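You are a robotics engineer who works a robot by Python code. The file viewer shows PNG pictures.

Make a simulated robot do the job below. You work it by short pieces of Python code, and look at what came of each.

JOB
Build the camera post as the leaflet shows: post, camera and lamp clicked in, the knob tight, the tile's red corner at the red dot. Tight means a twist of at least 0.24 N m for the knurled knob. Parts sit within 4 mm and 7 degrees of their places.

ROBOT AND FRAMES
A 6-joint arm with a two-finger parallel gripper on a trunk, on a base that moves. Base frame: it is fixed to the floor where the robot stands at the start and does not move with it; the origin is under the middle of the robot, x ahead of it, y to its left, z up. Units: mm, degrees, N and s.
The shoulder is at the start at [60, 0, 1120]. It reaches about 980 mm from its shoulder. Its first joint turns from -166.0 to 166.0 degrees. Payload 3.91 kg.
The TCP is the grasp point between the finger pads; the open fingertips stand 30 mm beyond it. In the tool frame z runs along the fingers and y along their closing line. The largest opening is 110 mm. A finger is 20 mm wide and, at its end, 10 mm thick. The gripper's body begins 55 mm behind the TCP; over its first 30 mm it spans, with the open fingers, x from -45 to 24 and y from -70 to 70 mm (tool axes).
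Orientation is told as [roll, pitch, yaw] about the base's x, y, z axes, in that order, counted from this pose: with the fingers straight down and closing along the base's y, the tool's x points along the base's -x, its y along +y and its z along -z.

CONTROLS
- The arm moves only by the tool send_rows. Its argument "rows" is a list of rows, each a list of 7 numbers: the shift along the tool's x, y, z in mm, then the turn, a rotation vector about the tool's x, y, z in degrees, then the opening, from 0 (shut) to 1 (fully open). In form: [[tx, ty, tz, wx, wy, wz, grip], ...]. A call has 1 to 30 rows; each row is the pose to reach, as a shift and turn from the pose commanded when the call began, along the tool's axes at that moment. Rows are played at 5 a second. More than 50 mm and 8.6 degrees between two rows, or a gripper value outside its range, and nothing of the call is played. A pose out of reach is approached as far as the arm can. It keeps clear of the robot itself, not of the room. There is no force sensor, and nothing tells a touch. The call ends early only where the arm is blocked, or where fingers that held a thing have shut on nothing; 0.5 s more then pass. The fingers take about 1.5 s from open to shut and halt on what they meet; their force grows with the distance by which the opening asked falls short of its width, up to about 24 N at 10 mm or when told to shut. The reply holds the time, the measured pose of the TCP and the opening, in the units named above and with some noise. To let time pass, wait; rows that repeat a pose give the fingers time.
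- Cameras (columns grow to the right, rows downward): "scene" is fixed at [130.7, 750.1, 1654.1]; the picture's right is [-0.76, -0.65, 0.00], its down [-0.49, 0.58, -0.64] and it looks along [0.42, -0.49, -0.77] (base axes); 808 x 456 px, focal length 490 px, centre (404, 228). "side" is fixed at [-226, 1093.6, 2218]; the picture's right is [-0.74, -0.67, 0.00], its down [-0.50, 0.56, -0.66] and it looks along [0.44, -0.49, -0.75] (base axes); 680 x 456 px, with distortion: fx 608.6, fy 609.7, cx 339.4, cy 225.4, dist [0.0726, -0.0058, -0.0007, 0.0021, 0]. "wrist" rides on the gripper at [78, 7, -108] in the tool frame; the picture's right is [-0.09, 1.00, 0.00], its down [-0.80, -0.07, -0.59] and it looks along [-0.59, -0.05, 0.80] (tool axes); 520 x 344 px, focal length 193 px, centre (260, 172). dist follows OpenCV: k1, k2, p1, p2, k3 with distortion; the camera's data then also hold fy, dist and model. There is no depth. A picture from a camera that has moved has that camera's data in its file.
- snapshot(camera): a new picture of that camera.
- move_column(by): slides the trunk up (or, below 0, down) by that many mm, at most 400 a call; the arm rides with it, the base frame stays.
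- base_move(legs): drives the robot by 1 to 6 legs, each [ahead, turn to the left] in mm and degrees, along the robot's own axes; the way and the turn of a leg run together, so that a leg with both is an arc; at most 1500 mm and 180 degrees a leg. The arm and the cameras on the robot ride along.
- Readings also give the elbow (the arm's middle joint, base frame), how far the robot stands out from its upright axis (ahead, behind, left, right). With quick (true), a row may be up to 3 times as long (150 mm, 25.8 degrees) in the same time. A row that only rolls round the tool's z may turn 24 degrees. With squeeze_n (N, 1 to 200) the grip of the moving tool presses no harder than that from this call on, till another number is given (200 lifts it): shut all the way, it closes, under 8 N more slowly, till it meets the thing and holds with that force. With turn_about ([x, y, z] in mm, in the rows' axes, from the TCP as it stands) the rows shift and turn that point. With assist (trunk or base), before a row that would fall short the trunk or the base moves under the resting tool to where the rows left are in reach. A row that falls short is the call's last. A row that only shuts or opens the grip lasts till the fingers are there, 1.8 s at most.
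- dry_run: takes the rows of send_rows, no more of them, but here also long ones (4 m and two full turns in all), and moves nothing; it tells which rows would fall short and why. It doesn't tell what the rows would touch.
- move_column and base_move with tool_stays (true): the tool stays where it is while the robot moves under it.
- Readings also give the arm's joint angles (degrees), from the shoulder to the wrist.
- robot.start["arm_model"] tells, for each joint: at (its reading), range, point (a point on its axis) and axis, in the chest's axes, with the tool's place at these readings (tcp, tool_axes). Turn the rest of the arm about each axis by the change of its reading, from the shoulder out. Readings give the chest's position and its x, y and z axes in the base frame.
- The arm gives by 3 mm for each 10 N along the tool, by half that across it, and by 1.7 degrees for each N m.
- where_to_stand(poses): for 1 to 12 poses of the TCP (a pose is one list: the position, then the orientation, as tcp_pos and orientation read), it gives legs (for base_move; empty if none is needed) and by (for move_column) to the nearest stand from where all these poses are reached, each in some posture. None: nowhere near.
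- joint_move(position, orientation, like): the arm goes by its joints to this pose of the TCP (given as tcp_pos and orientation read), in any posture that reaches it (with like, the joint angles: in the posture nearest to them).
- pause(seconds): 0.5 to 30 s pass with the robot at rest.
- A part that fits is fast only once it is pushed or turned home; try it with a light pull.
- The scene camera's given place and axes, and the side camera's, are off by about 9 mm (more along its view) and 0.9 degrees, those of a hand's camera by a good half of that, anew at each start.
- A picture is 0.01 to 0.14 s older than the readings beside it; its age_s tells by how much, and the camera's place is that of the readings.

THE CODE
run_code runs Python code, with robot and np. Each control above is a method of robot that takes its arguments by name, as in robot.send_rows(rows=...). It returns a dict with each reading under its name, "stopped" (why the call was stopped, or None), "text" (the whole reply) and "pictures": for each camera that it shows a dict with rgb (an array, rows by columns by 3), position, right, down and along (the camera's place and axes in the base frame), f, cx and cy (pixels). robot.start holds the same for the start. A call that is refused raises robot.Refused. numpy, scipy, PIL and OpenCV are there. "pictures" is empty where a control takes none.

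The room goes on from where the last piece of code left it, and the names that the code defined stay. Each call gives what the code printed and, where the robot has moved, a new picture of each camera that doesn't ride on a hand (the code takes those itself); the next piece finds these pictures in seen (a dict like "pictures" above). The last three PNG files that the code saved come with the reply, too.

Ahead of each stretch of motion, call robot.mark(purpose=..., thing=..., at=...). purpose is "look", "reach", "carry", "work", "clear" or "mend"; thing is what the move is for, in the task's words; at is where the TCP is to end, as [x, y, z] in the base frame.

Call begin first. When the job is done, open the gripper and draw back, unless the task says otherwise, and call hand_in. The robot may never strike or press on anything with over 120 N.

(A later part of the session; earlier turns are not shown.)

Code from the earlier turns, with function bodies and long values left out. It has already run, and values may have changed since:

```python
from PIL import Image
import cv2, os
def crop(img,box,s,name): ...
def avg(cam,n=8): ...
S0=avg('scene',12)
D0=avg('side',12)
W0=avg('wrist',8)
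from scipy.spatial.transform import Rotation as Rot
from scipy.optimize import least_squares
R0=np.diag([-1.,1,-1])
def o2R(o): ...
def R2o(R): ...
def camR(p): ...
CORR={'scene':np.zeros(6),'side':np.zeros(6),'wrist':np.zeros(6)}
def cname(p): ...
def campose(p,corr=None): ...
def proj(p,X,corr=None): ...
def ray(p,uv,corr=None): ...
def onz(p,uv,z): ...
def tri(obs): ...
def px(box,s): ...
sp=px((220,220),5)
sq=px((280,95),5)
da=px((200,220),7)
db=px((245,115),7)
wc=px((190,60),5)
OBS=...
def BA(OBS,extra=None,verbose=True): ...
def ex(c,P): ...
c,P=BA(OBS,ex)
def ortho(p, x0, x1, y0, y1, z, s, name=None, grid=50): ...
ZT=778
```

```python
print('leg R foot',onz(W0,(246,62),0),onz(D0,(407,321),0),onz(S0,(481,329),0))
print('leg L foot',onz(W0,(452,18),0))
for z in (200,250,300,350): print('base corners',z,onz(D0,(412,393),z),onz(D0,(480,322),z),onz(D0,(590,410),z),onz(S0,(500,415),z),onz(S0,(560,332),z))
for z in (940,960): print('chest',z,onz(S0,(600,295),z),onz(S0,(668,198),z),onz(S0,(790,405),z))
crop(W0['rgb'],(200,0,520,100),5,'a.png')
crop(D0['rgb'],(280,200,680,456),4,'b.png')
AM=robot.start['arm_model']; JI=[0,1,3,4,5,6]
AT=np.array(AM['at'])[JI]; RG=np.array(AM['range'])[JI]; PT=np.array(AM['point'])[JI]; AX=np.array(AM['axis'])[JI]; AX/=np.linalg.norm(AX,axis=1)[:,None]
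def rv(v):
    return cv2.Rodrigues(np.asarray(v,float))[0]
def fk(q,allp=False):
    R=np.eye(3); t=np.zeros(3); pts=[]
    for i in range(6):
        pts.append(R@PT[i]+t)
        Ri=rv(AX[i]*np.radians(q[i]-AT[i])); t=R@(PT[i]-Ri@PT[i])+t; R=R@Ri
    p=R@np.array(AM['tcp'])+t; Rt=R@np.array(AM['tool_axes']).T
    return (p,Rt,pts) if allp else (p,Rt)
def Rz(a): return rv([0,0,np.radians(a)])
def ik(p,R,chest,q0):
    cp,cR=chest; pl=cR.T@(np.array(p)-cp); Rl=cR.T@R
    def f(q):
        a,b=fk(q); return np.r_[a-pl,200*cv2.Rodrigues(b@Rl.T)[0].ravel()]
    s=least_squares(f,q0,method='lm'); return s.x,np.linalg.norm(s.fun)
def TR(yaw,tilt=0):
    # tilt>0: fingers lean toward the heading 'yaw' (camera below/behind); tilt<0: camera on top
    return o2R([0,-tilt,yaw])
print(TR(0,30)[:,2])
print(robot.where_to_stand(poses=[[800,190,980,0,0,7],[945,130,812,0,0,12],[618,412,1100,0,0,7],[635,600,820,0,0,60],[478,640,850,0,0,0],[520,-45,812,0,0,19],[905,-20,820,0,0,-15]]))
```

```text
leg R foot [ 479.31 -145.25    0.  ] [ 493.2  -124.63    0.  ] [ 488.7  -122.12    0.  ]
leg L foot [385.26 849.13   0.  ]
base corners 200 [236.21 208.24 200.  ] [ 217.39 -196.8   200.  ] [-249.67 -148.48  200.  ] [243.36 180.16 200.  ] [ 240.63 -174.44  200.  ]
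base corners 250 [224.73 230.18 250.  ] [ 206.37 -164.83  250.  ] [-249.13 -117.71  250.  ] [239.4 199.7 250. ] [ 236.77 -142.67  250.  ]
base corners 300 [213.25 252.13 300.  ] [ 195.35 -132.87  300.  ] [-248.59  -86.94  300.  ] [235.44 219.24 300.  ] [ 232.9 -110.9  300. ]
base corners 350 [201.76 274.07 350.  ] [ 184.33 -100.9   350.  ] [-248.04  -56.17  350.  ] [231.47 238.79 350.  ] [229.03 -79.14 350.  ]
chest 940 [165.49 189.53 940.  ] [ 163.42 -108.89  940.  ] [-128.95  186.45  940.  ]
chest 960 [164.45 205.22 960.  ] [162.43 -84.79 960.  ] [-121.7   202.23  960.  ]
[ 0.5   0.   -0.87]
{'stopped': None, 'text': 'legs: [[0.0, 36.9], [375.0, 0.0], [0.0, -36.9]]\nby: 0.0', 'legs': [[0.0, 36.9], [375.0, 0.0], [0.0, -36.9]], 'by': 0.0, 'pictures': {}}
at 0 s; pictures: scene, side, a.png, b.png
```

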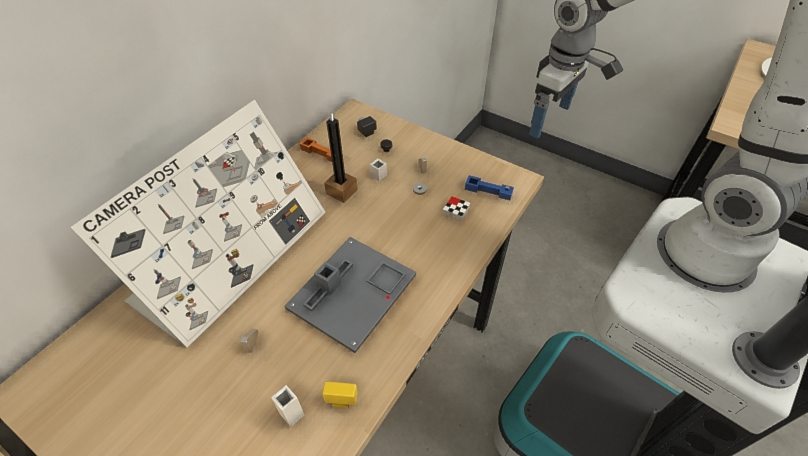

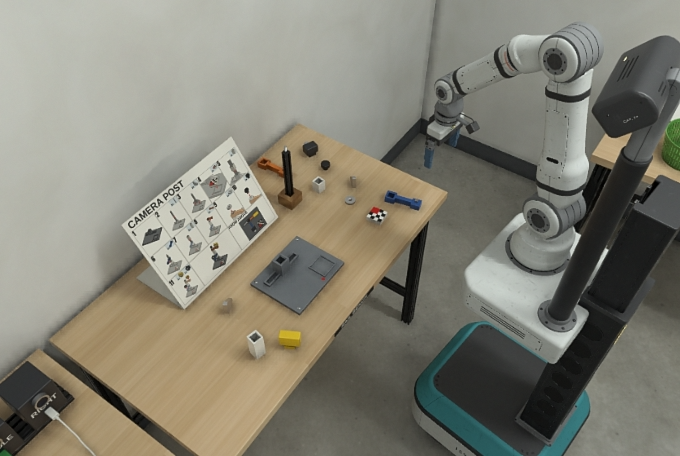

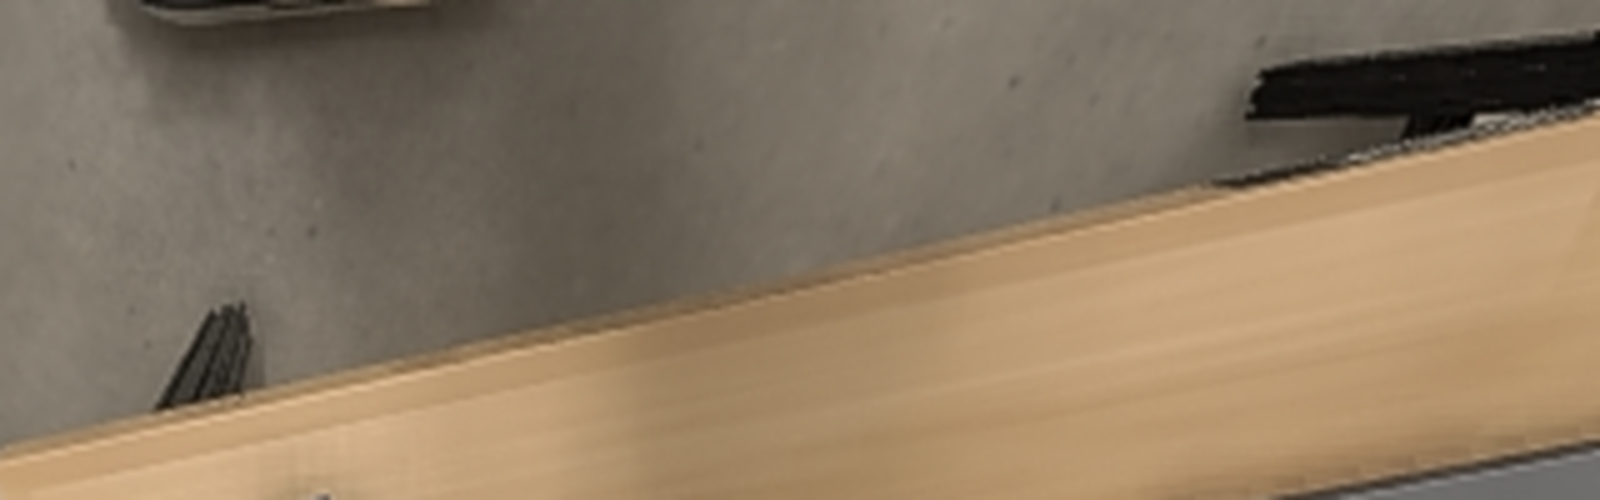

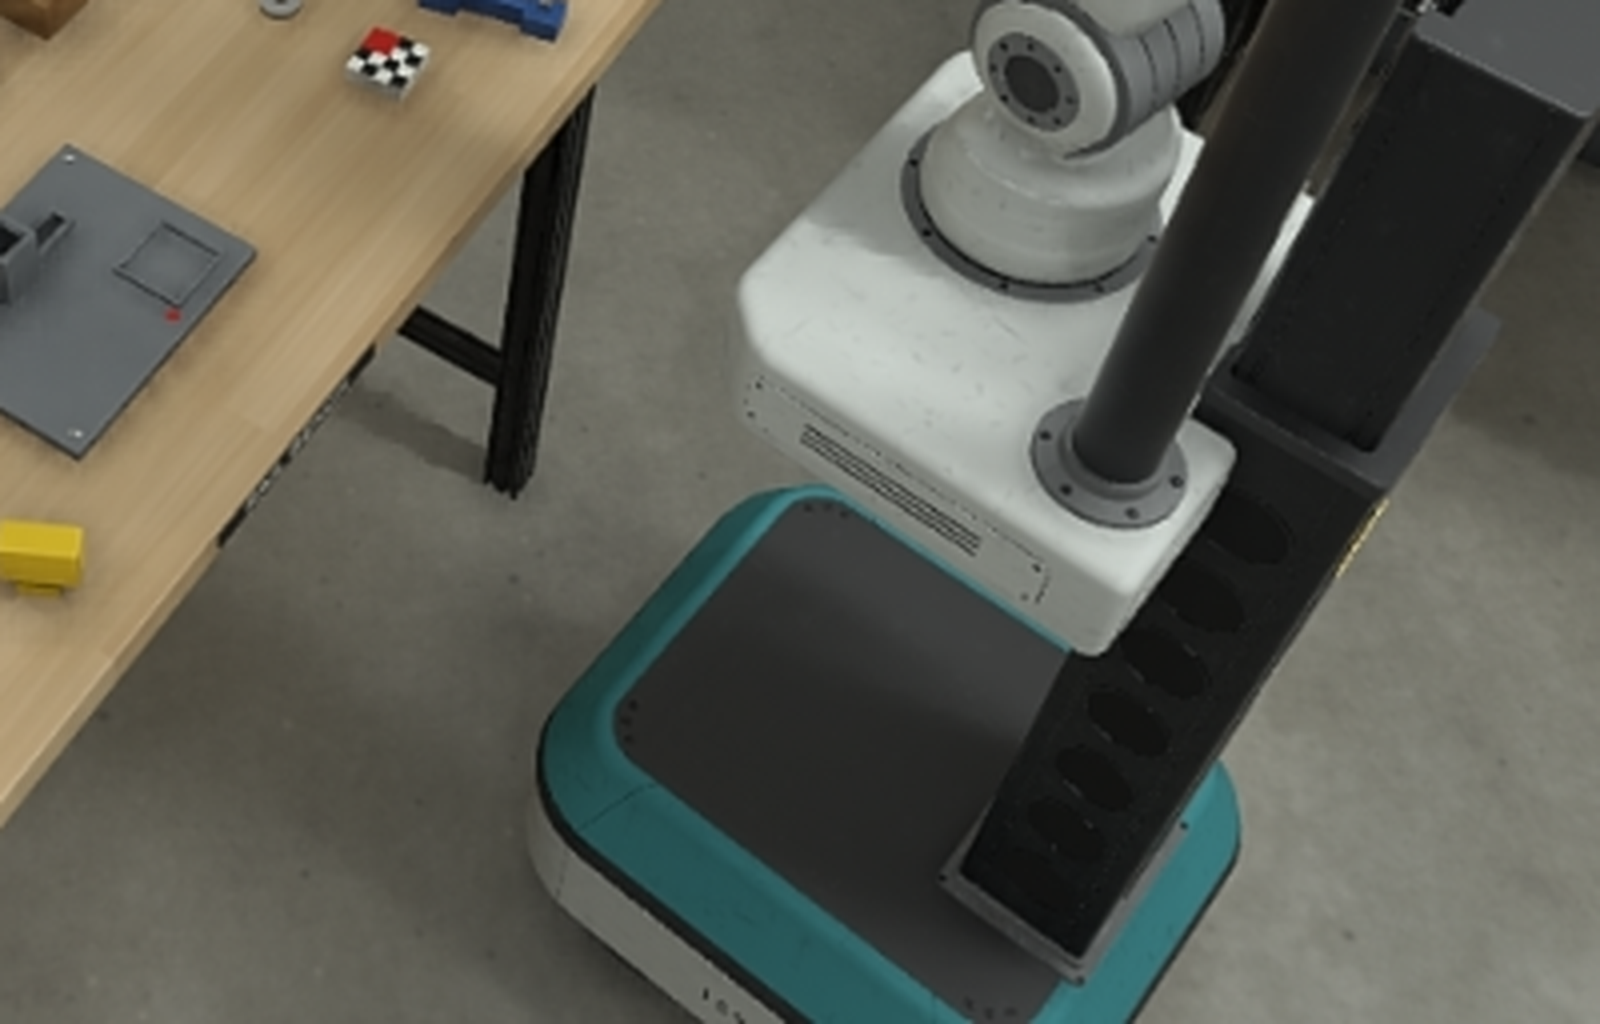

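```python
ST={}
def upd(r,pr=True):
    ST.update({k:v for k,v in r.items() if k not in('pictures','text')})
    if pr: print('t',r['clock'],'tcp',r['tcp_pos'],'ori',r['orientation'],'open',r['opening'],'q',r['joint angles'],'stopped',r['stopped'])
    return r
def wshot(n=10):
    p=avg('wrist',n); return p
robot.mark(purpose='reach',thing='post',at=[590,135,1064])
r=upd(robot.base_move(legs=[[60,55],[100,0]]))
W1=wshot()
if not r['stopped']:
    r=upd(robot.base_move(legs=[[60,-48]]))
print(r['text'])
W2=wshot(); S2=avg('scene',4); D2=avg('side',4)
crop(W1['rgb'],(0,0,520,344),3,'a.png'); crop(W2['rgb'],(0,0,520,344),3,'b.png')
```

```text
t 4.2 tcp [404.3, 420.5, 1064.0] ori [0.0, 0.0, 55.4] open 110.1 q [9.2, 7.3, 0.0, 129.2, 0.0, 43.5, -9.1] stopped None
t 7.4 tcp [589.4, 151.7, 1064.4] ori [0.2, 0.2, 8.0] open 110.1 q [9.2, 7.4, 0.0, 129.2, 0.0, 43.6, -9.2] stopped None
clock: 7.4
tcp_pos: [589.4, 151.7, 1064.4]
orientation: [0.2, 0.2, 8.0]
opening: 110.1
joint angles: [9.2, 7.4, 0.0, 129.2, 0.0, 43.6, -9.2]
elbow: [308.8, 158.7, 1513.7]
trunk travel left (down, up): [-545.0, 65.0]
robot x, y, heading: [159.3, 147.4, 8.2]
stands out: [478.0, 260.0, 263.0, 263.0]
chest position: [160.9, 149.0, 1118.7]
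chest axes: [[0.99, 0.1413, 0.0002], [-0.1413, 0.99, 0.0001], [-0.0002, -0.0002, 1.0]]
at 7 s; pictures: scene, side, a.png, b.png
```

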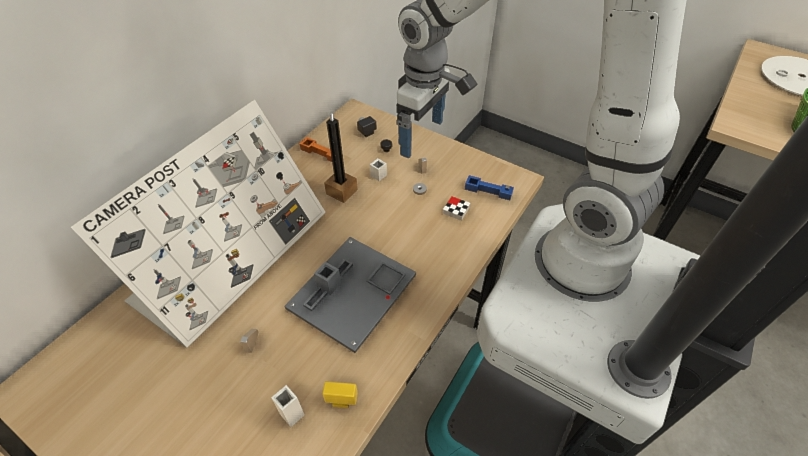

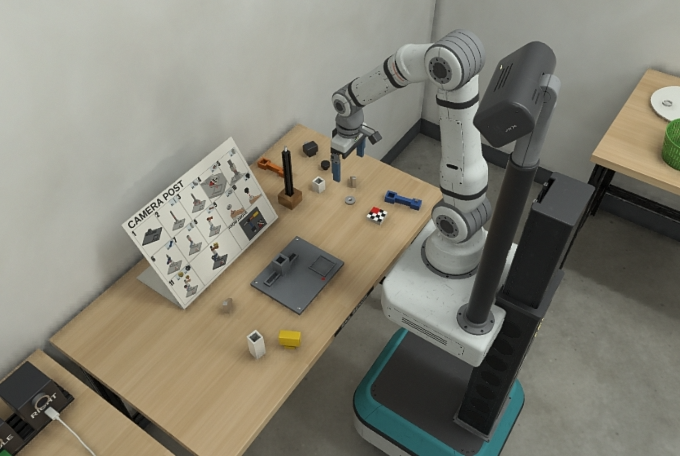

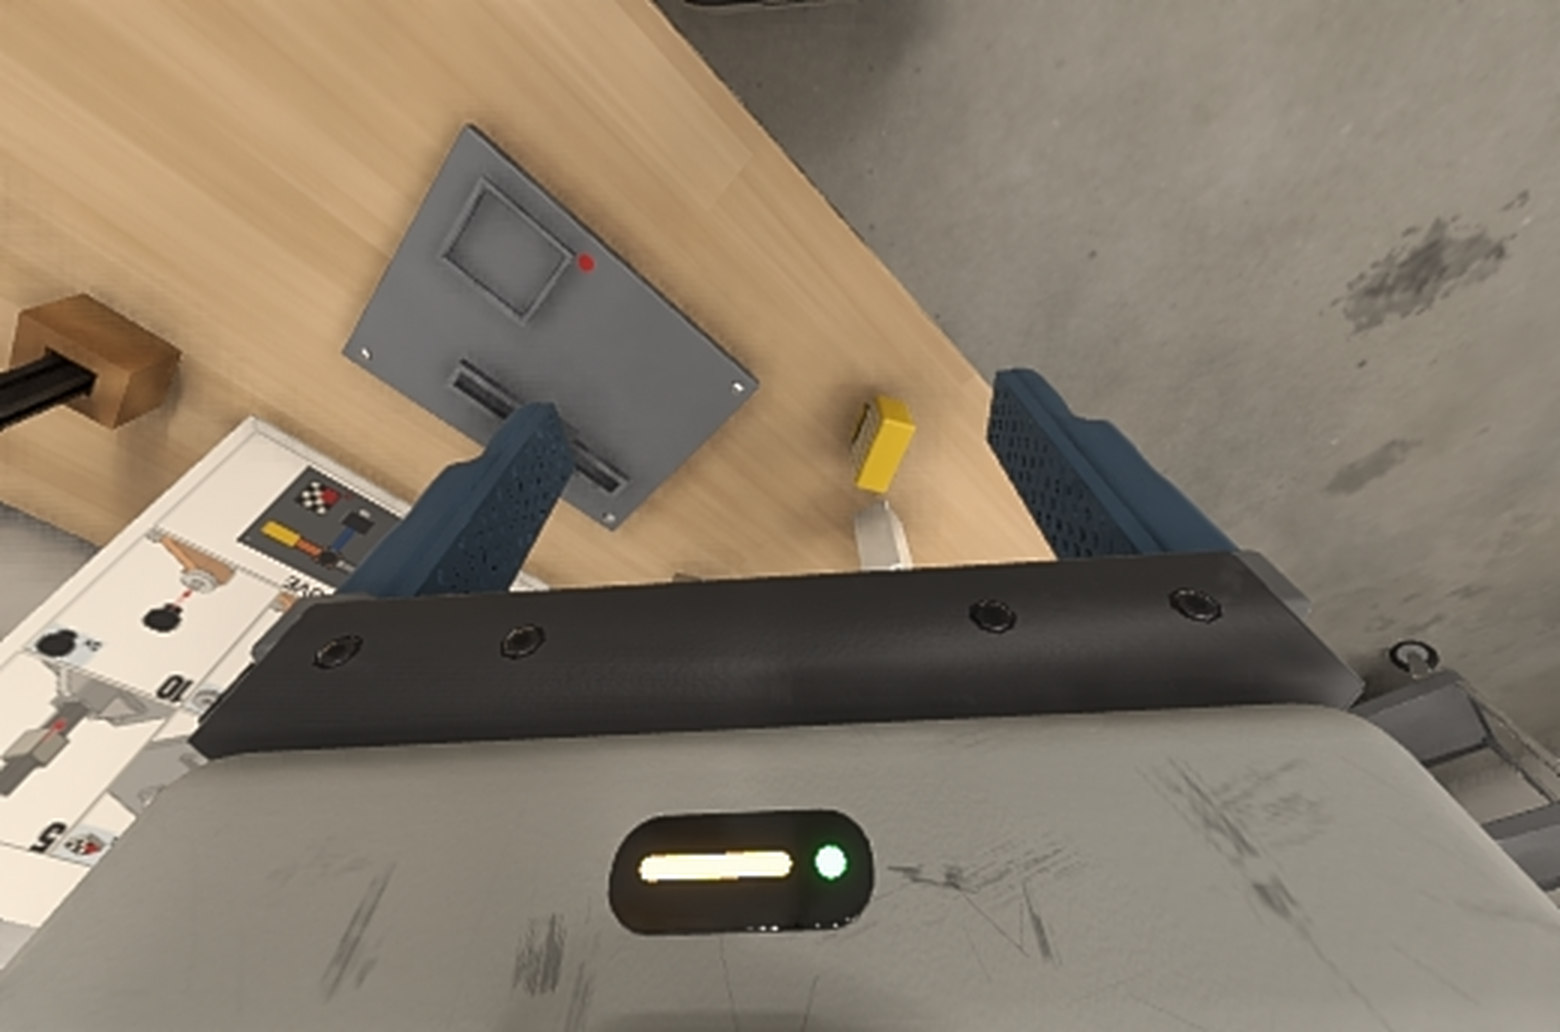

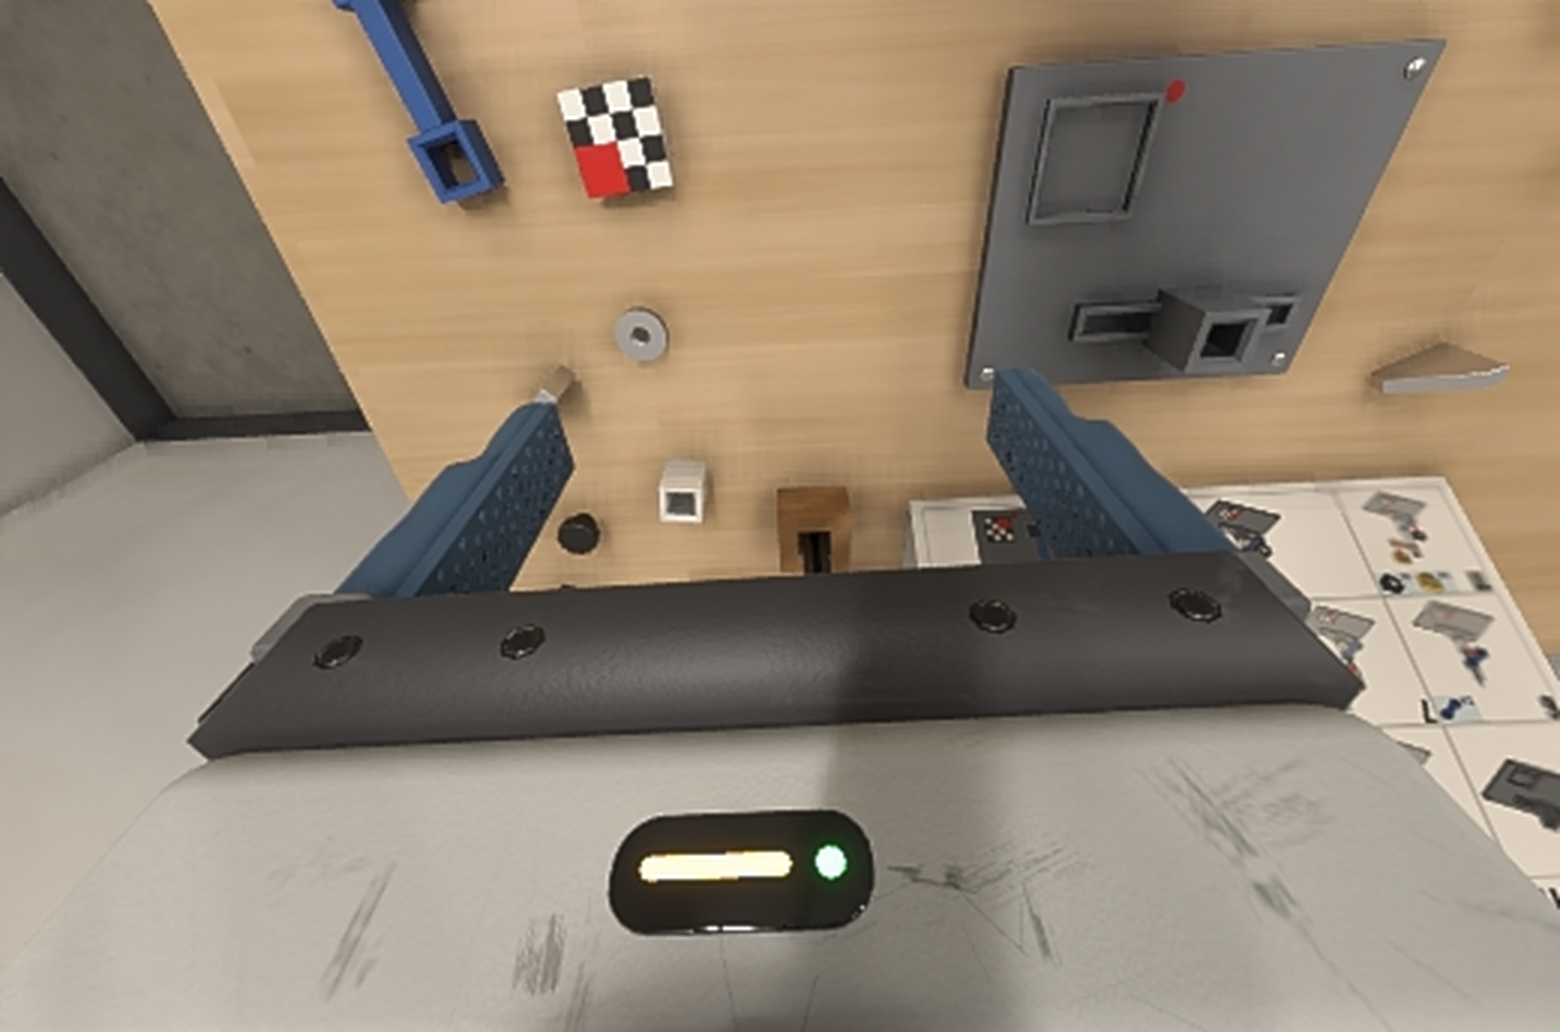

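```python
for i in range(4):
    p=robot.snapshot(camera='wrist')['pictures']['wrist']; print(p['position'],p['along']*100,p['right']*100)
Rt=o2R(ST['orientation']); print(Rt.T@(p['position']-np.array(ST['tcp_pos']))); print(100*Rt.T@camR(p))
Rt=o2R(robot.start['orientation']); print(Rt.T@(W0['position']-np.array(robot.start['tcp_pos']))); print(100*Rt.T@camR(W0))
crop(W1['rgb'],(110,35,260,185),8,'a.png'); crop(W2['rgb'],(315,5,510,140),8,'b.png'); crop(W2['rgb'],(125,15,295,195),7,'c.png')
```

```text
[ 512.   146.1 1172.5] [ 59.18   3.3  -80.54] [-5.39 99.85  0.12]
[ 512.   146.1 1172.5] [ 59.18   3.3  -80.54] [-5.39 99.85  0.12]
[ 512.   146.1 1172.5] [ 59.18   3.3  -80.54] [-5.39 99.85  0.12]
[ 512.   146.1 1172.5] [ 59.18   3.3  -80.54] [-5.39 99.85  0.12]
[  77.8     5.6  -107.81]
[[ -8.56 -80.03 -59.34]
 [ 99.63  -6.76  -5.25]
 [  0.19 -59.57  80.32]]
[  77.71    7.7  -108.24]
[[ -8.97 -80.13 -59.15]
 [ 99.6   -7.29  -5.22]
 [ -0.13 -59.38  80.46]]
at 7 s; pictures: a.png, b.png, c.png
```

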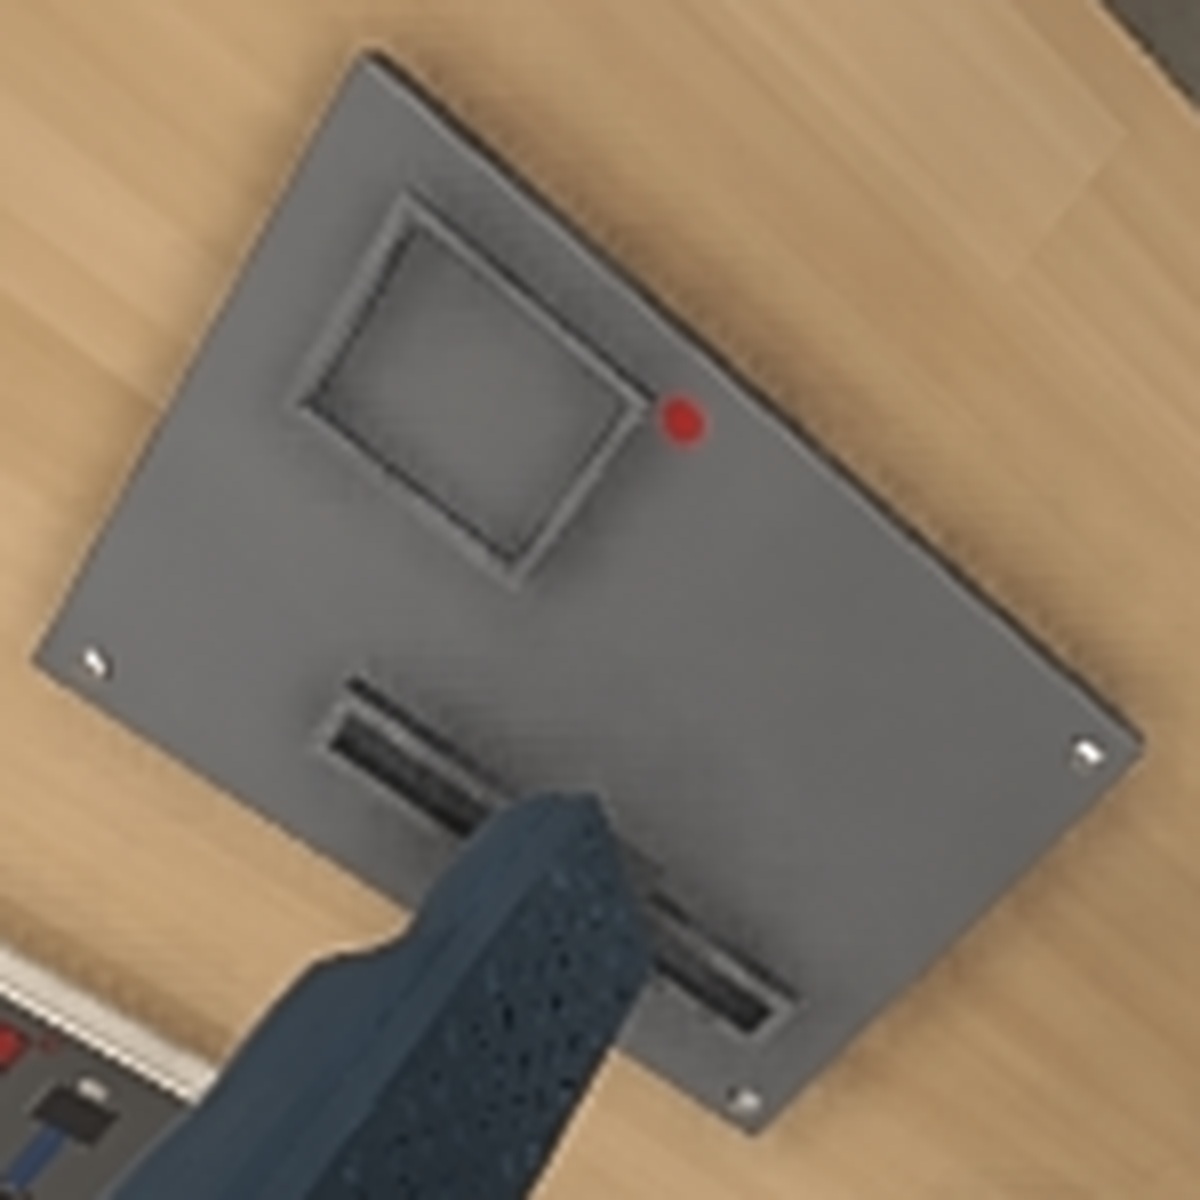

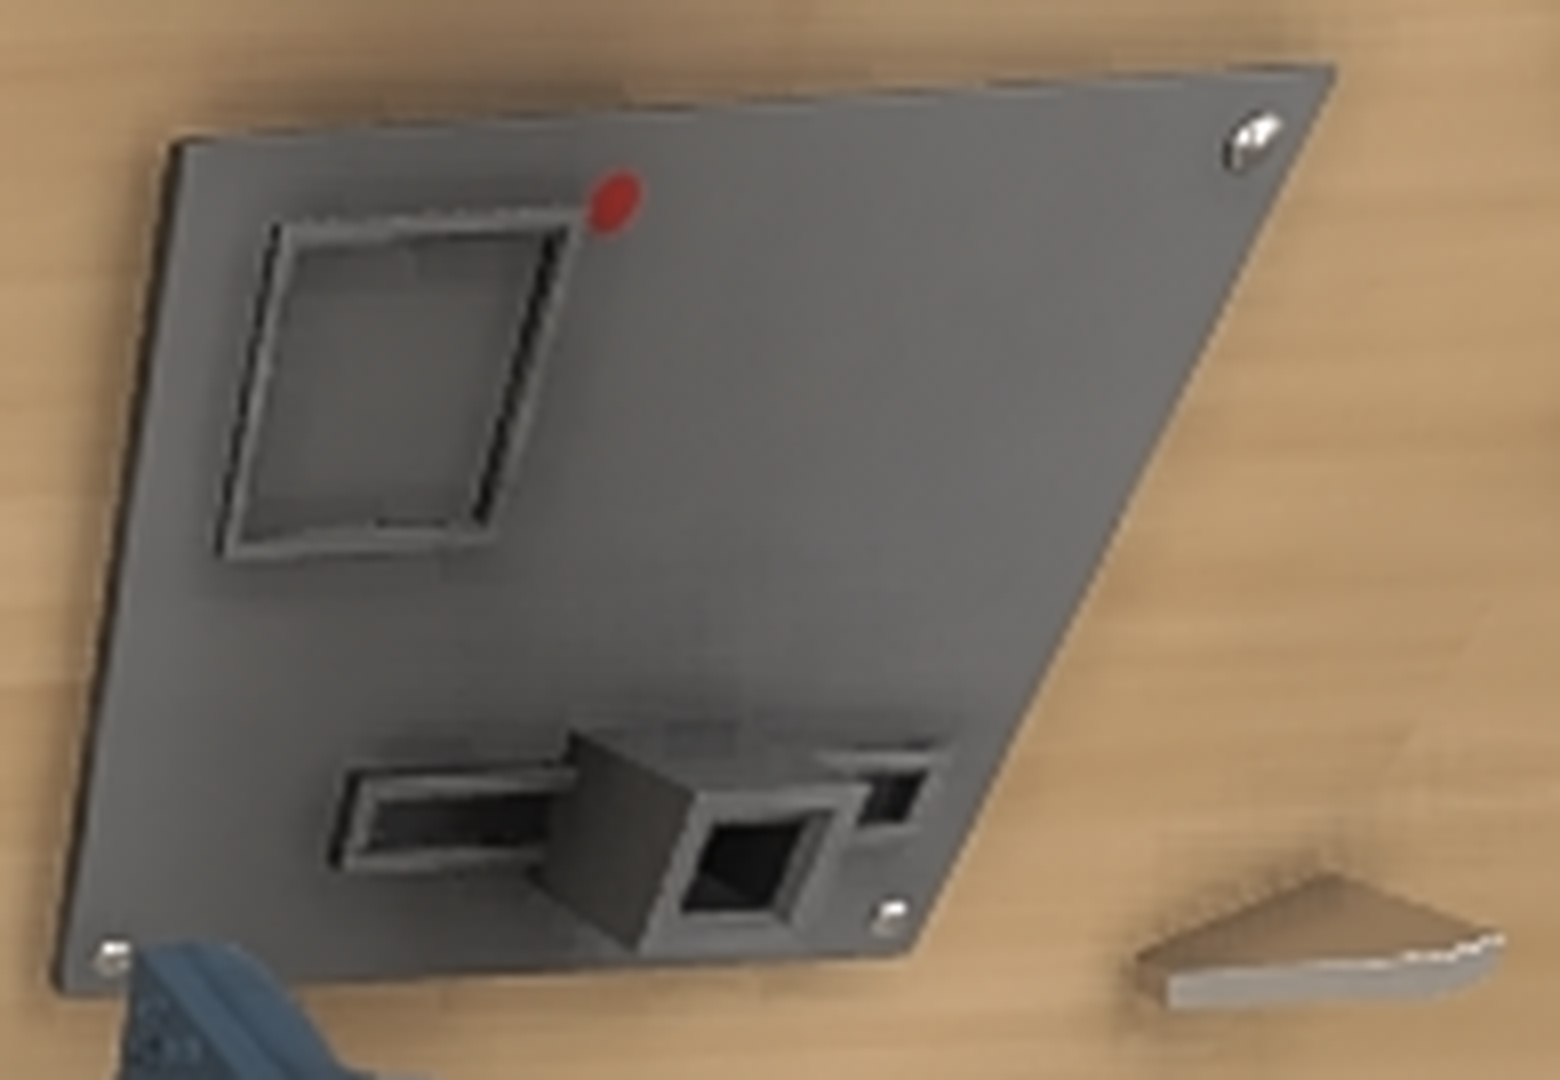

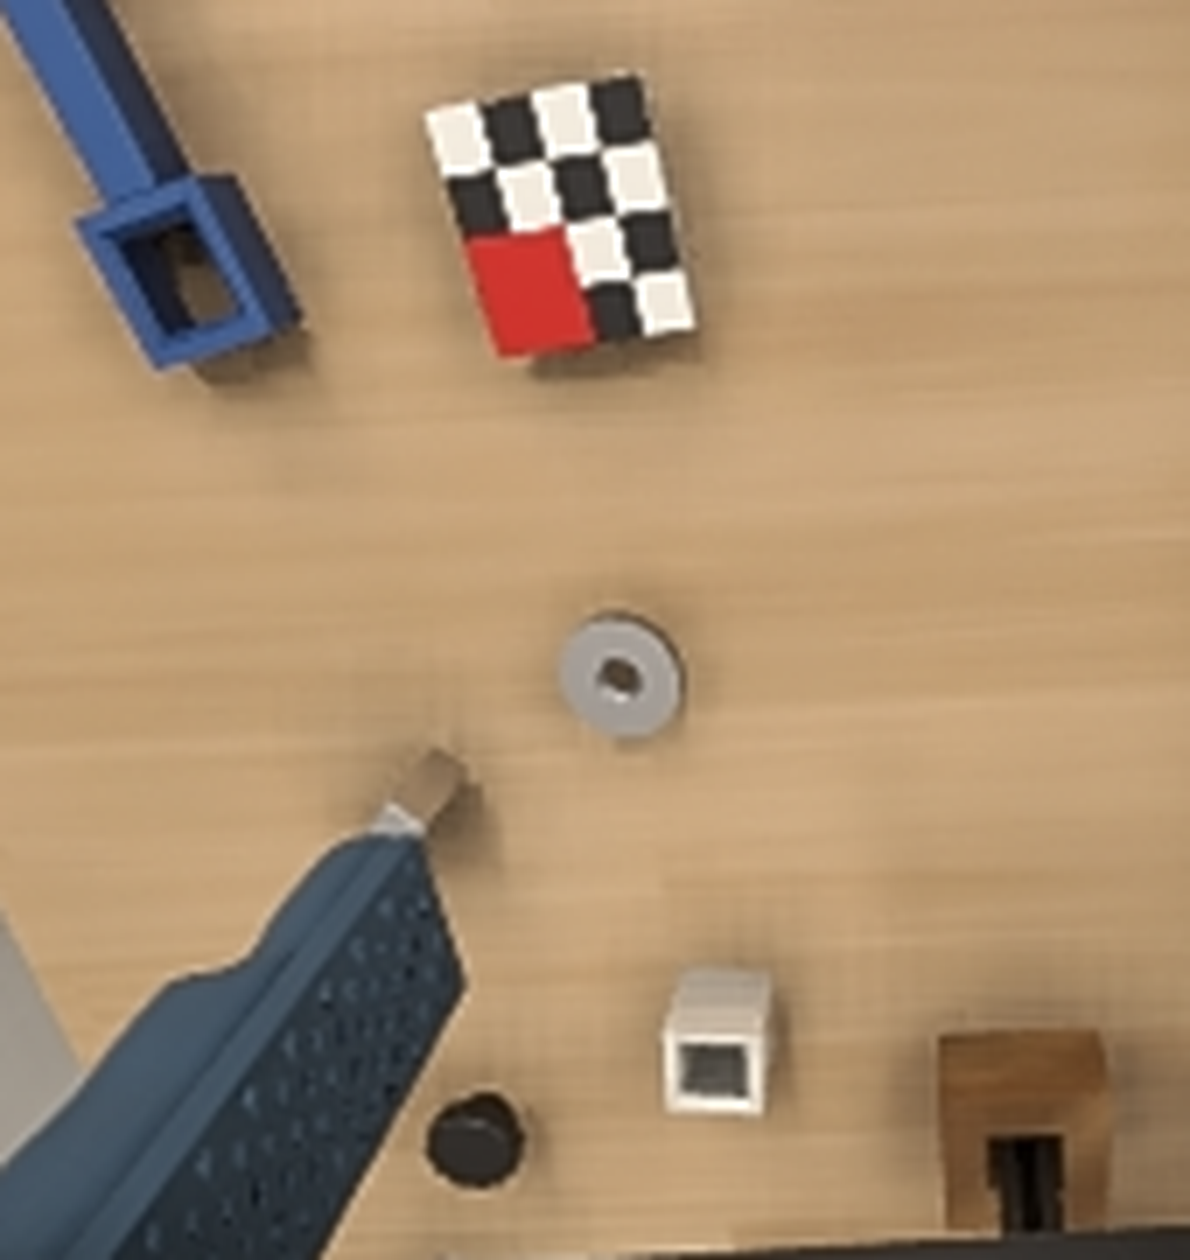

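```python
for W in (W0,W1,W2): print(W['position'],100*W['right'],100*W['down'],100*W['along'])
# nominal camera in the tool frame
CT=np.array([78,6.9,-108.]); al=np.array([-0.5924,-0.0523,0.8039]); al/=np.linalg.norm(al); rt=np.array([al[1],-al[0],0]); rt/=np.linalg.norm(rt); CRt=np.array([rt,np.cross(al,rt),al]).T
print(CRt)
def toolcam(p):
    q=dict(p); q['position']=CT.copy(); q['right'],q['down'],q['along']=CRt.T; return q
def show(p,box,s,name,segs=(),pts=(),gain=1.0,gamma=1.0,rot=False):
    im=np.asarray(p['rgb'],np.float32)
    x0,y0,x1,y1=box; W_,H_=int((x1-x0)*s),int((y1-y0)*s)
    M=np.array([[1/s,0,x0+0.5/s-0.5],[0,1/s,y0+0.5/s-0.5]])
    im=cv2.warpAffine(im,M,(W_,H_),flags=cv2.INTER_CUBIC|cv2.WARP_INVERSE_MAP)
    im=(255*((im*gain).clip(0,255)/255)**gamma).astype(np.uint8).copy()
    cols=[(0,255,0),(255,0,255),(0,255,255),(255,255,0),(255,80,0)]
    f=lambda uv:(int(round(((uv[0]-x0)*s-.5)*16)),int(round(((uv[1]-y0)*s-.5)*16)))
    for i,g in enumerate(segs):
        for a,b in g: cv2.line(im,f(proj(p,np.array(a,float))),f(proj(p,np.array(b,float))),cols[i%5],1,cv2.LINE_AA,4)
    for X in pts: cv2.circle(im,f(proj(p,np.array(X,float))),40,(255,0,0),1,cv2.LINE_AA,4)
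    if rot: im=im[::-1,::-1]
    if name: Image.fromarray(im).save(name)
    return im
def boxe(c,h,R=np.eye(3)):
    c=np.array(c,float); h=np.array(h,float); E=[]
    for ax in range(3):
        o=[i for i in range(3) if i!=ax]
        for s1 in(-1,1):
            for s2 in(-1,1):
                v=np.zeros(3); v[o[0]]=s1; v[o[1]]=s2; a=v.copy(); b=v.copy(); a[ax]=-1; b[ax]=1
                E.append((c+R@(a*h),c+R@(b*h)))
    return E
def recte(c,hx,hy,R=np.eye(3)):
    P_=[np.array(c,float)+R@np.array([sx*hx,sy*hy,0]) for sx,sy in((1,1),(-1,1),(-1,-1),(1,-1))]
    return [(P_[i],P_[(i+1)%4]) for i in range(4)]
def circe(c,r,R=np.eye(3),n=32):
    P_=[np.array(c,float)+R@np.array([r*np.cos(t),r*np.sin(t),0]) for t in np.arange(n)*2*np.pi/n]
    return [(P_[i],P_[(i+1)%n]) for i in range(n)]
F=[boxe([0,60,0],[10,5,30]),boxe([0,-60,0],[10,5,30])]
show(toolcam(W0),(95,120,205,230),10,'a.png',F,gamma=0.7); show(toolcam(W1),(310,110,420,220),10,'b.png',F,gamma=0.7)
```

```text
[ 347.3  -51.  1172.6] [ 8.97 99.6   0.14] [80.03 -7.29 59.52] [ 59.3   -5.22 -80.36]
[ 355.1  359.3 1172.6] [-76.89  63.94  -0.08] [51.39 61.86 59.43] [ 38.05  45.65 -80.42]
[ 512.   146.1 1172.5] [-5.39 99.85  0.12] [80.43  4.27 59.27] [ 59.18   3.3  -80.54]
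[[-0.09 -0.8  -0.59]
 [ 1.   -0.07 -0.05]
 [ 0.   -0.59  0.8 ]]
at 7 s; pictures: a.png, b.png
```

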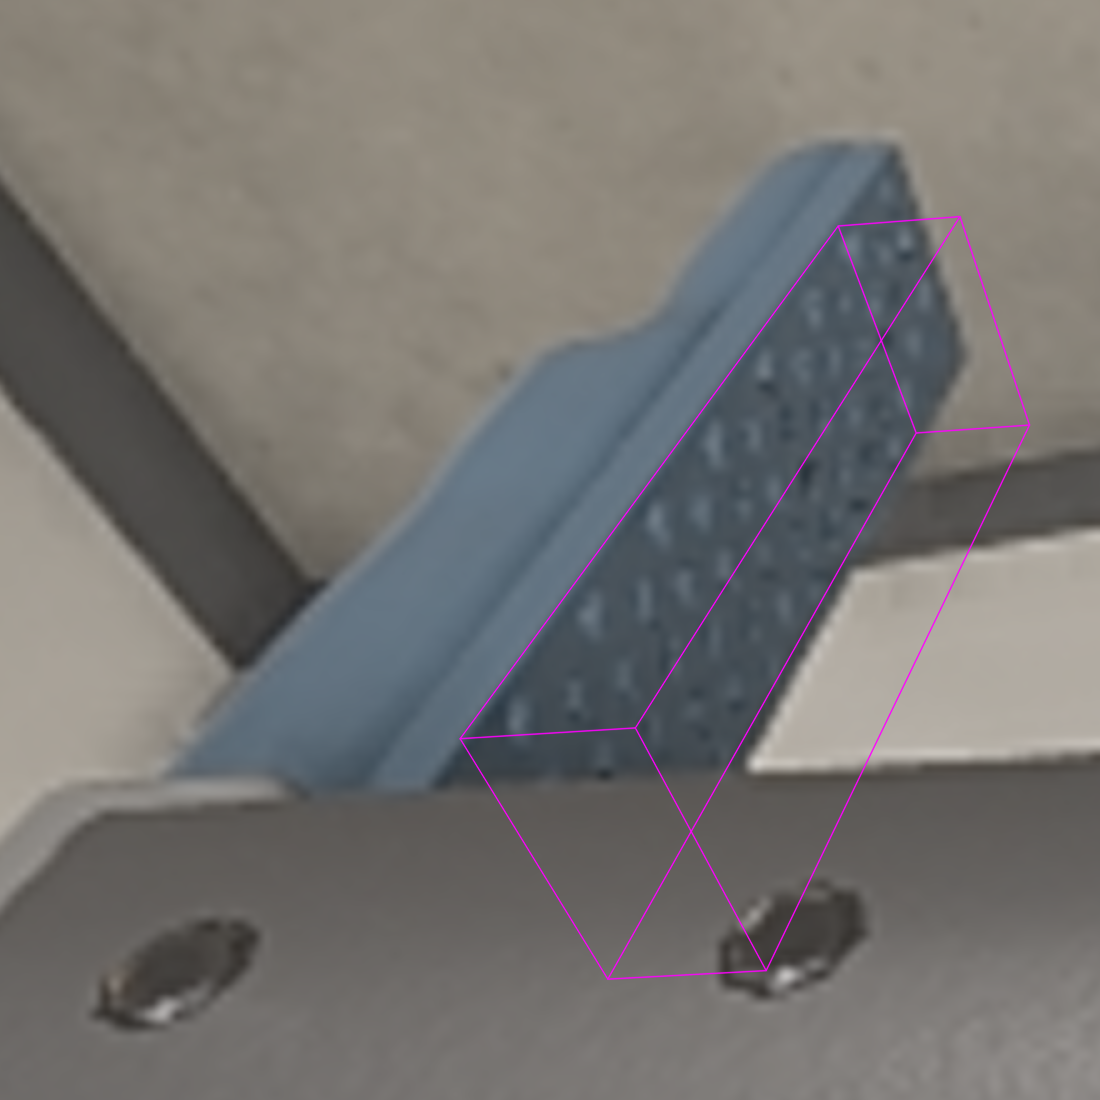

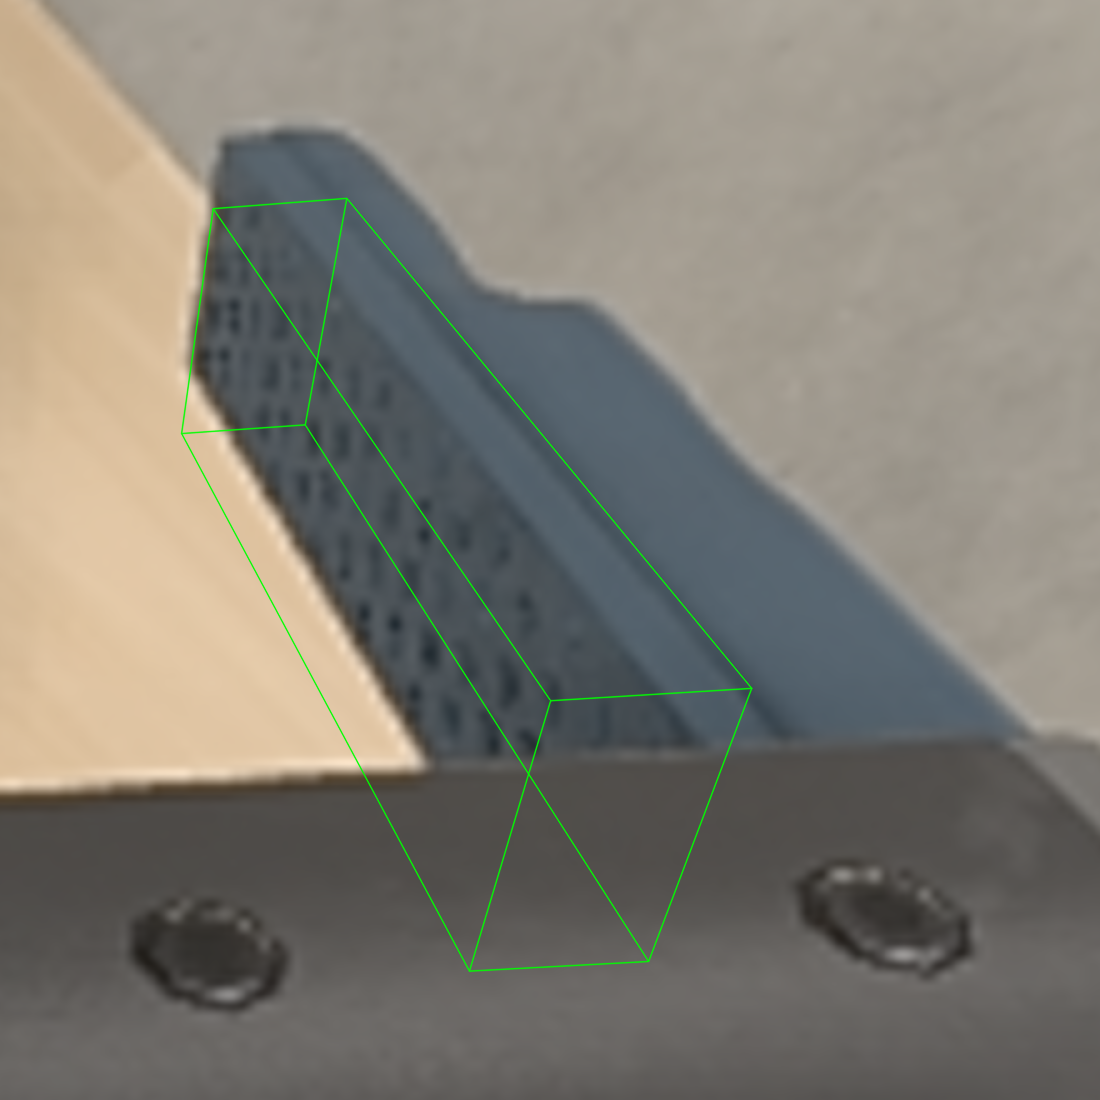

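```python
def campose(p,corr=None):
    cc=(corr or CORR); c=cc[cname(p)]; R=p.get('_R')
    if R is None: R=p['_R']=camR(p)
    t=np.array(p['position'],float)
    d=cc.get(p.get('id'))
    if d is not None:
        Rt=R@CRt.T; tcp=t-Rt@CT; dR=rv(np.radians(d[3:])); t=tcp+d[:3]+dR@(t-tcp); R=dR@R
    return t+R@c[:3], R@rv(np.radians(c[3:]))
def toolcam(p):
    q=dict(p); q['position']=CT.copy(); q['right'],q['down'],q['along']=CRt.T; q['_R']=CRt; q['id']=None; return q
def toolpose(p):
    R=camR(p); Rt=R@CRt.T; tcp=np.array(p['position'])-Rt@CT; d=CORR.get(p.get('id'))
    if d is not None: return tcp+d[:3], rv(np.radians(d[3:]))@Rt
    return tcp,Rt
W0['id']='W0';W1['id']='W1';W2['id']='W2'
TC=toolcam(W0)
fa=px((95,120),10); fb=px((310,110),10); w1=px((110,35),8); w2=px((315,5),8); w2c=px((125,15),7)
def redc(p,uv,r=6):
    x0,y0=int(uv[0])-r,int(uv[1])-r; a=p['rgb'][y0:y0+2*r+1,x0:x0+2*r+1]; w=(a[...,0]-a[...,1]-35).clip(0,None)
    yy,xx=np.mgrid[:2*r+1,:2*r+1]; return np.array([x0+.5+(w*xx).sum()/w.sum(),y0+.5+(w*yy).sum()/w.sum()])
OBS['dot']=[(p,redc(p,uv)) for p,uv in OBS['dot']+[(W1,w1(683,420)),(W2,w2(616,203))]]
print([uv for p,uv in OBS['dot']],w1(683,420),w2(616,203))
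OBS['pl_br']+=[(W1,w1(31,660)),(W2,w2(68,996))]
OBS['pl_fr']+=[(W1,w1(363,57)),(W2,w2(188,143))]
OBS['pl_fl']+=[(W1,w1(1147,746)),(W2,w2(1340,68))]
OBS['pl_bl']+=[(W1,w1(754,1137)),(W2,w2(912,953))]
OBS['sock']+=[(W2,w2(752,868))]
OBS['washer']+=[(W2,w2c(620,679))]
OBS['tilered']+=[(W2,w2c(531,293))]
OBS['bluehole']+=[(W2,w2c(177,277))]
OBS['spS']+=[(W2,w2c(715,1069))]
OBS['hold_nl_top']=[(S0,px((290,105),10)(527,857)),(W2,w2c(1112,1091)),(W1,(165/3,383/3))][:2]
OBS['knobtop']=[(S0,px((290,105),10)(963,381)),(W2,w2c(473,1148))]
del OBS['tabc']
def linedist(a,b,q):
    d=(b-a)/np.linalg.norm(b-a); return d[0]*(q-a)[1]-d[1]*(q-a)[0]
def toolres(c):
    r=[]
    for X,uv in [([10,-55,30],fa(897,143)),([-10,-55,30],fa(966,360)),([10,55,30],fb(222,138)),([-10,55,30],fb(188,368))]:
        r+=list((proj(TC,np.array(X,float),c)-uv)/0.7)
    for x,y,uv in [(10,-55,fa(432,782)),(-10,-55,fa(745,770)),(10,55,fb(708,748)),(-10,55,fb(431,766))]:
        r.append(linedist(proj(TC,np.array([x,y,30.]),c),proj(TC,np.array([x,y,-30.]),c),uv)/0.7)
    for a,b in [(fa(177,973),fb(885,917)),(fa(792,938),fb(210,953))]:
        Q=[]
        for uv in(a,b):
            t,d=ray(TC,uv,c); Q.append(t+d*(24-t[0])/d[0])
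        r+=[(Q[0][1]+Q[1][1])/0.3,(Q[0][2]-Q[1][2])/0.2]
    return np.array(r)
def BA(OBS,extra=None,verbose=True):
    keys=list(OBS); X0=np.array([tri(OBS[k]) for k in keys])
    ids=sorted({p['id'] for k in keys for p,uv in OBS[k] if p.get('id')}); names=['scene','side','wrist']+ids; n=6*len(names)
    def un(x): return dict(zip(names,x[:n].reshape(-1,6))),dict(zip(keys,x[n:].reshape(-1,3)))
    pics={}
    for i,k in enumerate(keys):
        for p,uv in OBS[k]:
            e=pics.setdefault(id(p),(p,[],[])); e[1].append(i); e[2].append(uv)
    def f(x):
        c,P=un(x); r=[]; X=x[n:].reshape(-1,3)
        for p,ii,uv in pics.values(): r.append(((proj(p,X[ii],c)-np.array(uv))/0.3).ravel())
        r.append(x[:6]/np.array([6,6,9,.55,.55,.55])); r.append(x[6:12]/np.array([6,6,9,.55,.55,.55])); r.append(x[12:18]/np.array([3,3,5,.35,.35,.35]))
        for i in ids: r.append(c[i]/np.array([.35,.35,.35,.12,.12,.12]))
        r.append(toolres(c))
        if extra: r.append(np.atleast_1d(extra(c,P)))
        return np.concatenate(r)
    s=least_squares(f,np.r_[np.concatenate([CORR.get(k,np.zeros(6)) for k in names]),X0.ravel()],loss='soft_l1',f_scale=2)
    c,P=un(s.x); sd=np.sqrt(np.diag(np.linalg.inv(s.jac.T@s.jac)))
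    if verbose:
        for k in names: print(k,c[k])
        print('cost',s.cost,'sd wrist',sd[12:18],'tool',toolres(c))
        for i,k in enumerate(keys): print(k,P[k],sd[n+3*i:n+3*i+3],[ (proj(p,P[k],c)-uv).round(1).tolist() for p,uv in OBS[k]])
    return c,P
def ex(c,P):
    z=np.array([P[k][2] for k in ['pl_br','pl_fr','pl_fl','pl_bl','dot']])
    a=P['pl_br']-P['pl_fr']; b=P['pl_fl']-P['pl_fr']
    return np.r_[(z-z.mean())/0.2,(P['pl_br']+P['pl_fl']-P['pl_fr']-P['pl_bl'])[:2]/0.2,a@b/200/0.2]
c,P=BA(OBS,ex); CORR.update(c)
a=P['pl_br']-P['pl_fr']; b=P['pl_fl']-P['pl_fr']; print(np.linalg.norm(a),np.linalg.norm(b),np.degrees(np.arctan2(a[1],a[0])))
```

```text
[array([387.89, 297.28]), array([323.37, 278.9 ]), array([475.28, 105.39]), array([195.44,  87.7 ]), array([391.9 ,  30.27])] [195.38  87.5 ] [392.    30.38]
scene [-1.12  0.83  4.77  0.15  0.06  0.09]
side [-3.27 -1.23 -0.19 -0.31  0.13  0.65]
wrist [-0.02  5.87  8.55  0.33  0.55 -0.47]
W0 [ 0.01 -0.14  0.01 -0.07  0.03 -0.06]
W1 [ 0.04 -0.06  0.   -0.01  0.02  0.02]
W2 [-0.07  0.2  -0.01  0.05  0.02  0.05]
cost 33.9115462515806 sd wrist [0.22 0.49 0.55 0.15 0.11 0.07] tool [-0.05 -0.55  0.8   0.74  0.33 -0.87 -0.05  0.73 -0.16  1.27  0.52 -1.09  0.06  0.12  0.36  0.2 ]
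pl_br [677.69 291.82 790.05] [1.35 0.96 1.36] [[-0.1, -0.1], [-0.2, -0.2], [-0.5, -0.1], [0.4, 0.3], [-0.3, -0.2]]
pl_fr [502.08 270.6  789.78] [0.92 0.78 1.36] [[0.0, -0.3], [-0.1, -0.7], [0.4, 0.2], [-0.1, -0.4], [0.5, -0.1]]
pl_fl [476.05 485.98 789.94] [1.02 1.2  1.38] [[-0.1, 0.0], [0.1, -0.1], [-0.4, 0.5], [-0.0, -0.2]]
pl_bl [651.71 507.21 789.98] [1.4  1.37 1.36] [[-0.2, -0.3], [0.2, 0.1], [0.1, -0.1], [0.1, -0.3]]
dot [506.08 357.44 790.13] [0.96 0.88 1.36] [[-0.1, 0.4], [-0.1, 0.3], [-0.3, -0.5], [-0.1, -0.2], [-0.0, 0.3]]
sock [618.95 414.21 839.1 ] [1.16 1.18 1.34] [[0.4, 0.2], [-0.3, 0.1], [0.2, 0.4], [-0.2, -0.0]]
washer [657.31  64.66 785.73] [1.33 0.83 1.58] [[-0.1, -0.1], [-0.1, -0.1], [-0.0, -0.2], [0.0, -0.0]]
tilered [562.32  52.12 793.65] [1.03 0.72 1.46] [[0.1, 0.0], [0.2, -0.0], [-0.0, 0.0], [0.1, 0.1]]
bluehole [563.48 -28.14 800.25] [1.09 0.82 1.53] [[-0.2, -0.1], [0.2, 0.2], [-0.1, 0.2], [0.1, -0.2]]
posttip [ 803.88  189.79 1009.86] [8.93 7.64 9.16] [[-0.0, 0.0], [0.0, -0.0]]
spS [769.3   92.19 817.89] [2.13 1.2  2.32] [[-0.0, -0.1], [0.1, 0.3], [-0.0, 0.1]]
spL [479.87 640.73 858.66] [3.   2.08 6.08] [[0.0, 0.0], [-0.0, -0.0]]
hold_nl_top [768.4  218.18 821.05] [1.89 1.03 1.94] [[0.2, 0.3], [0.0, 0.3]]
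knobtop [819.51   5.51 801.9 ] [3.18 2.   3.45] [[0.1, 0.2], [-0.0, 0.2]]
176.88539574774813 216.95188391648765 6.891855923080452
at 7 s; pictures: none, as the robot has not moved
```

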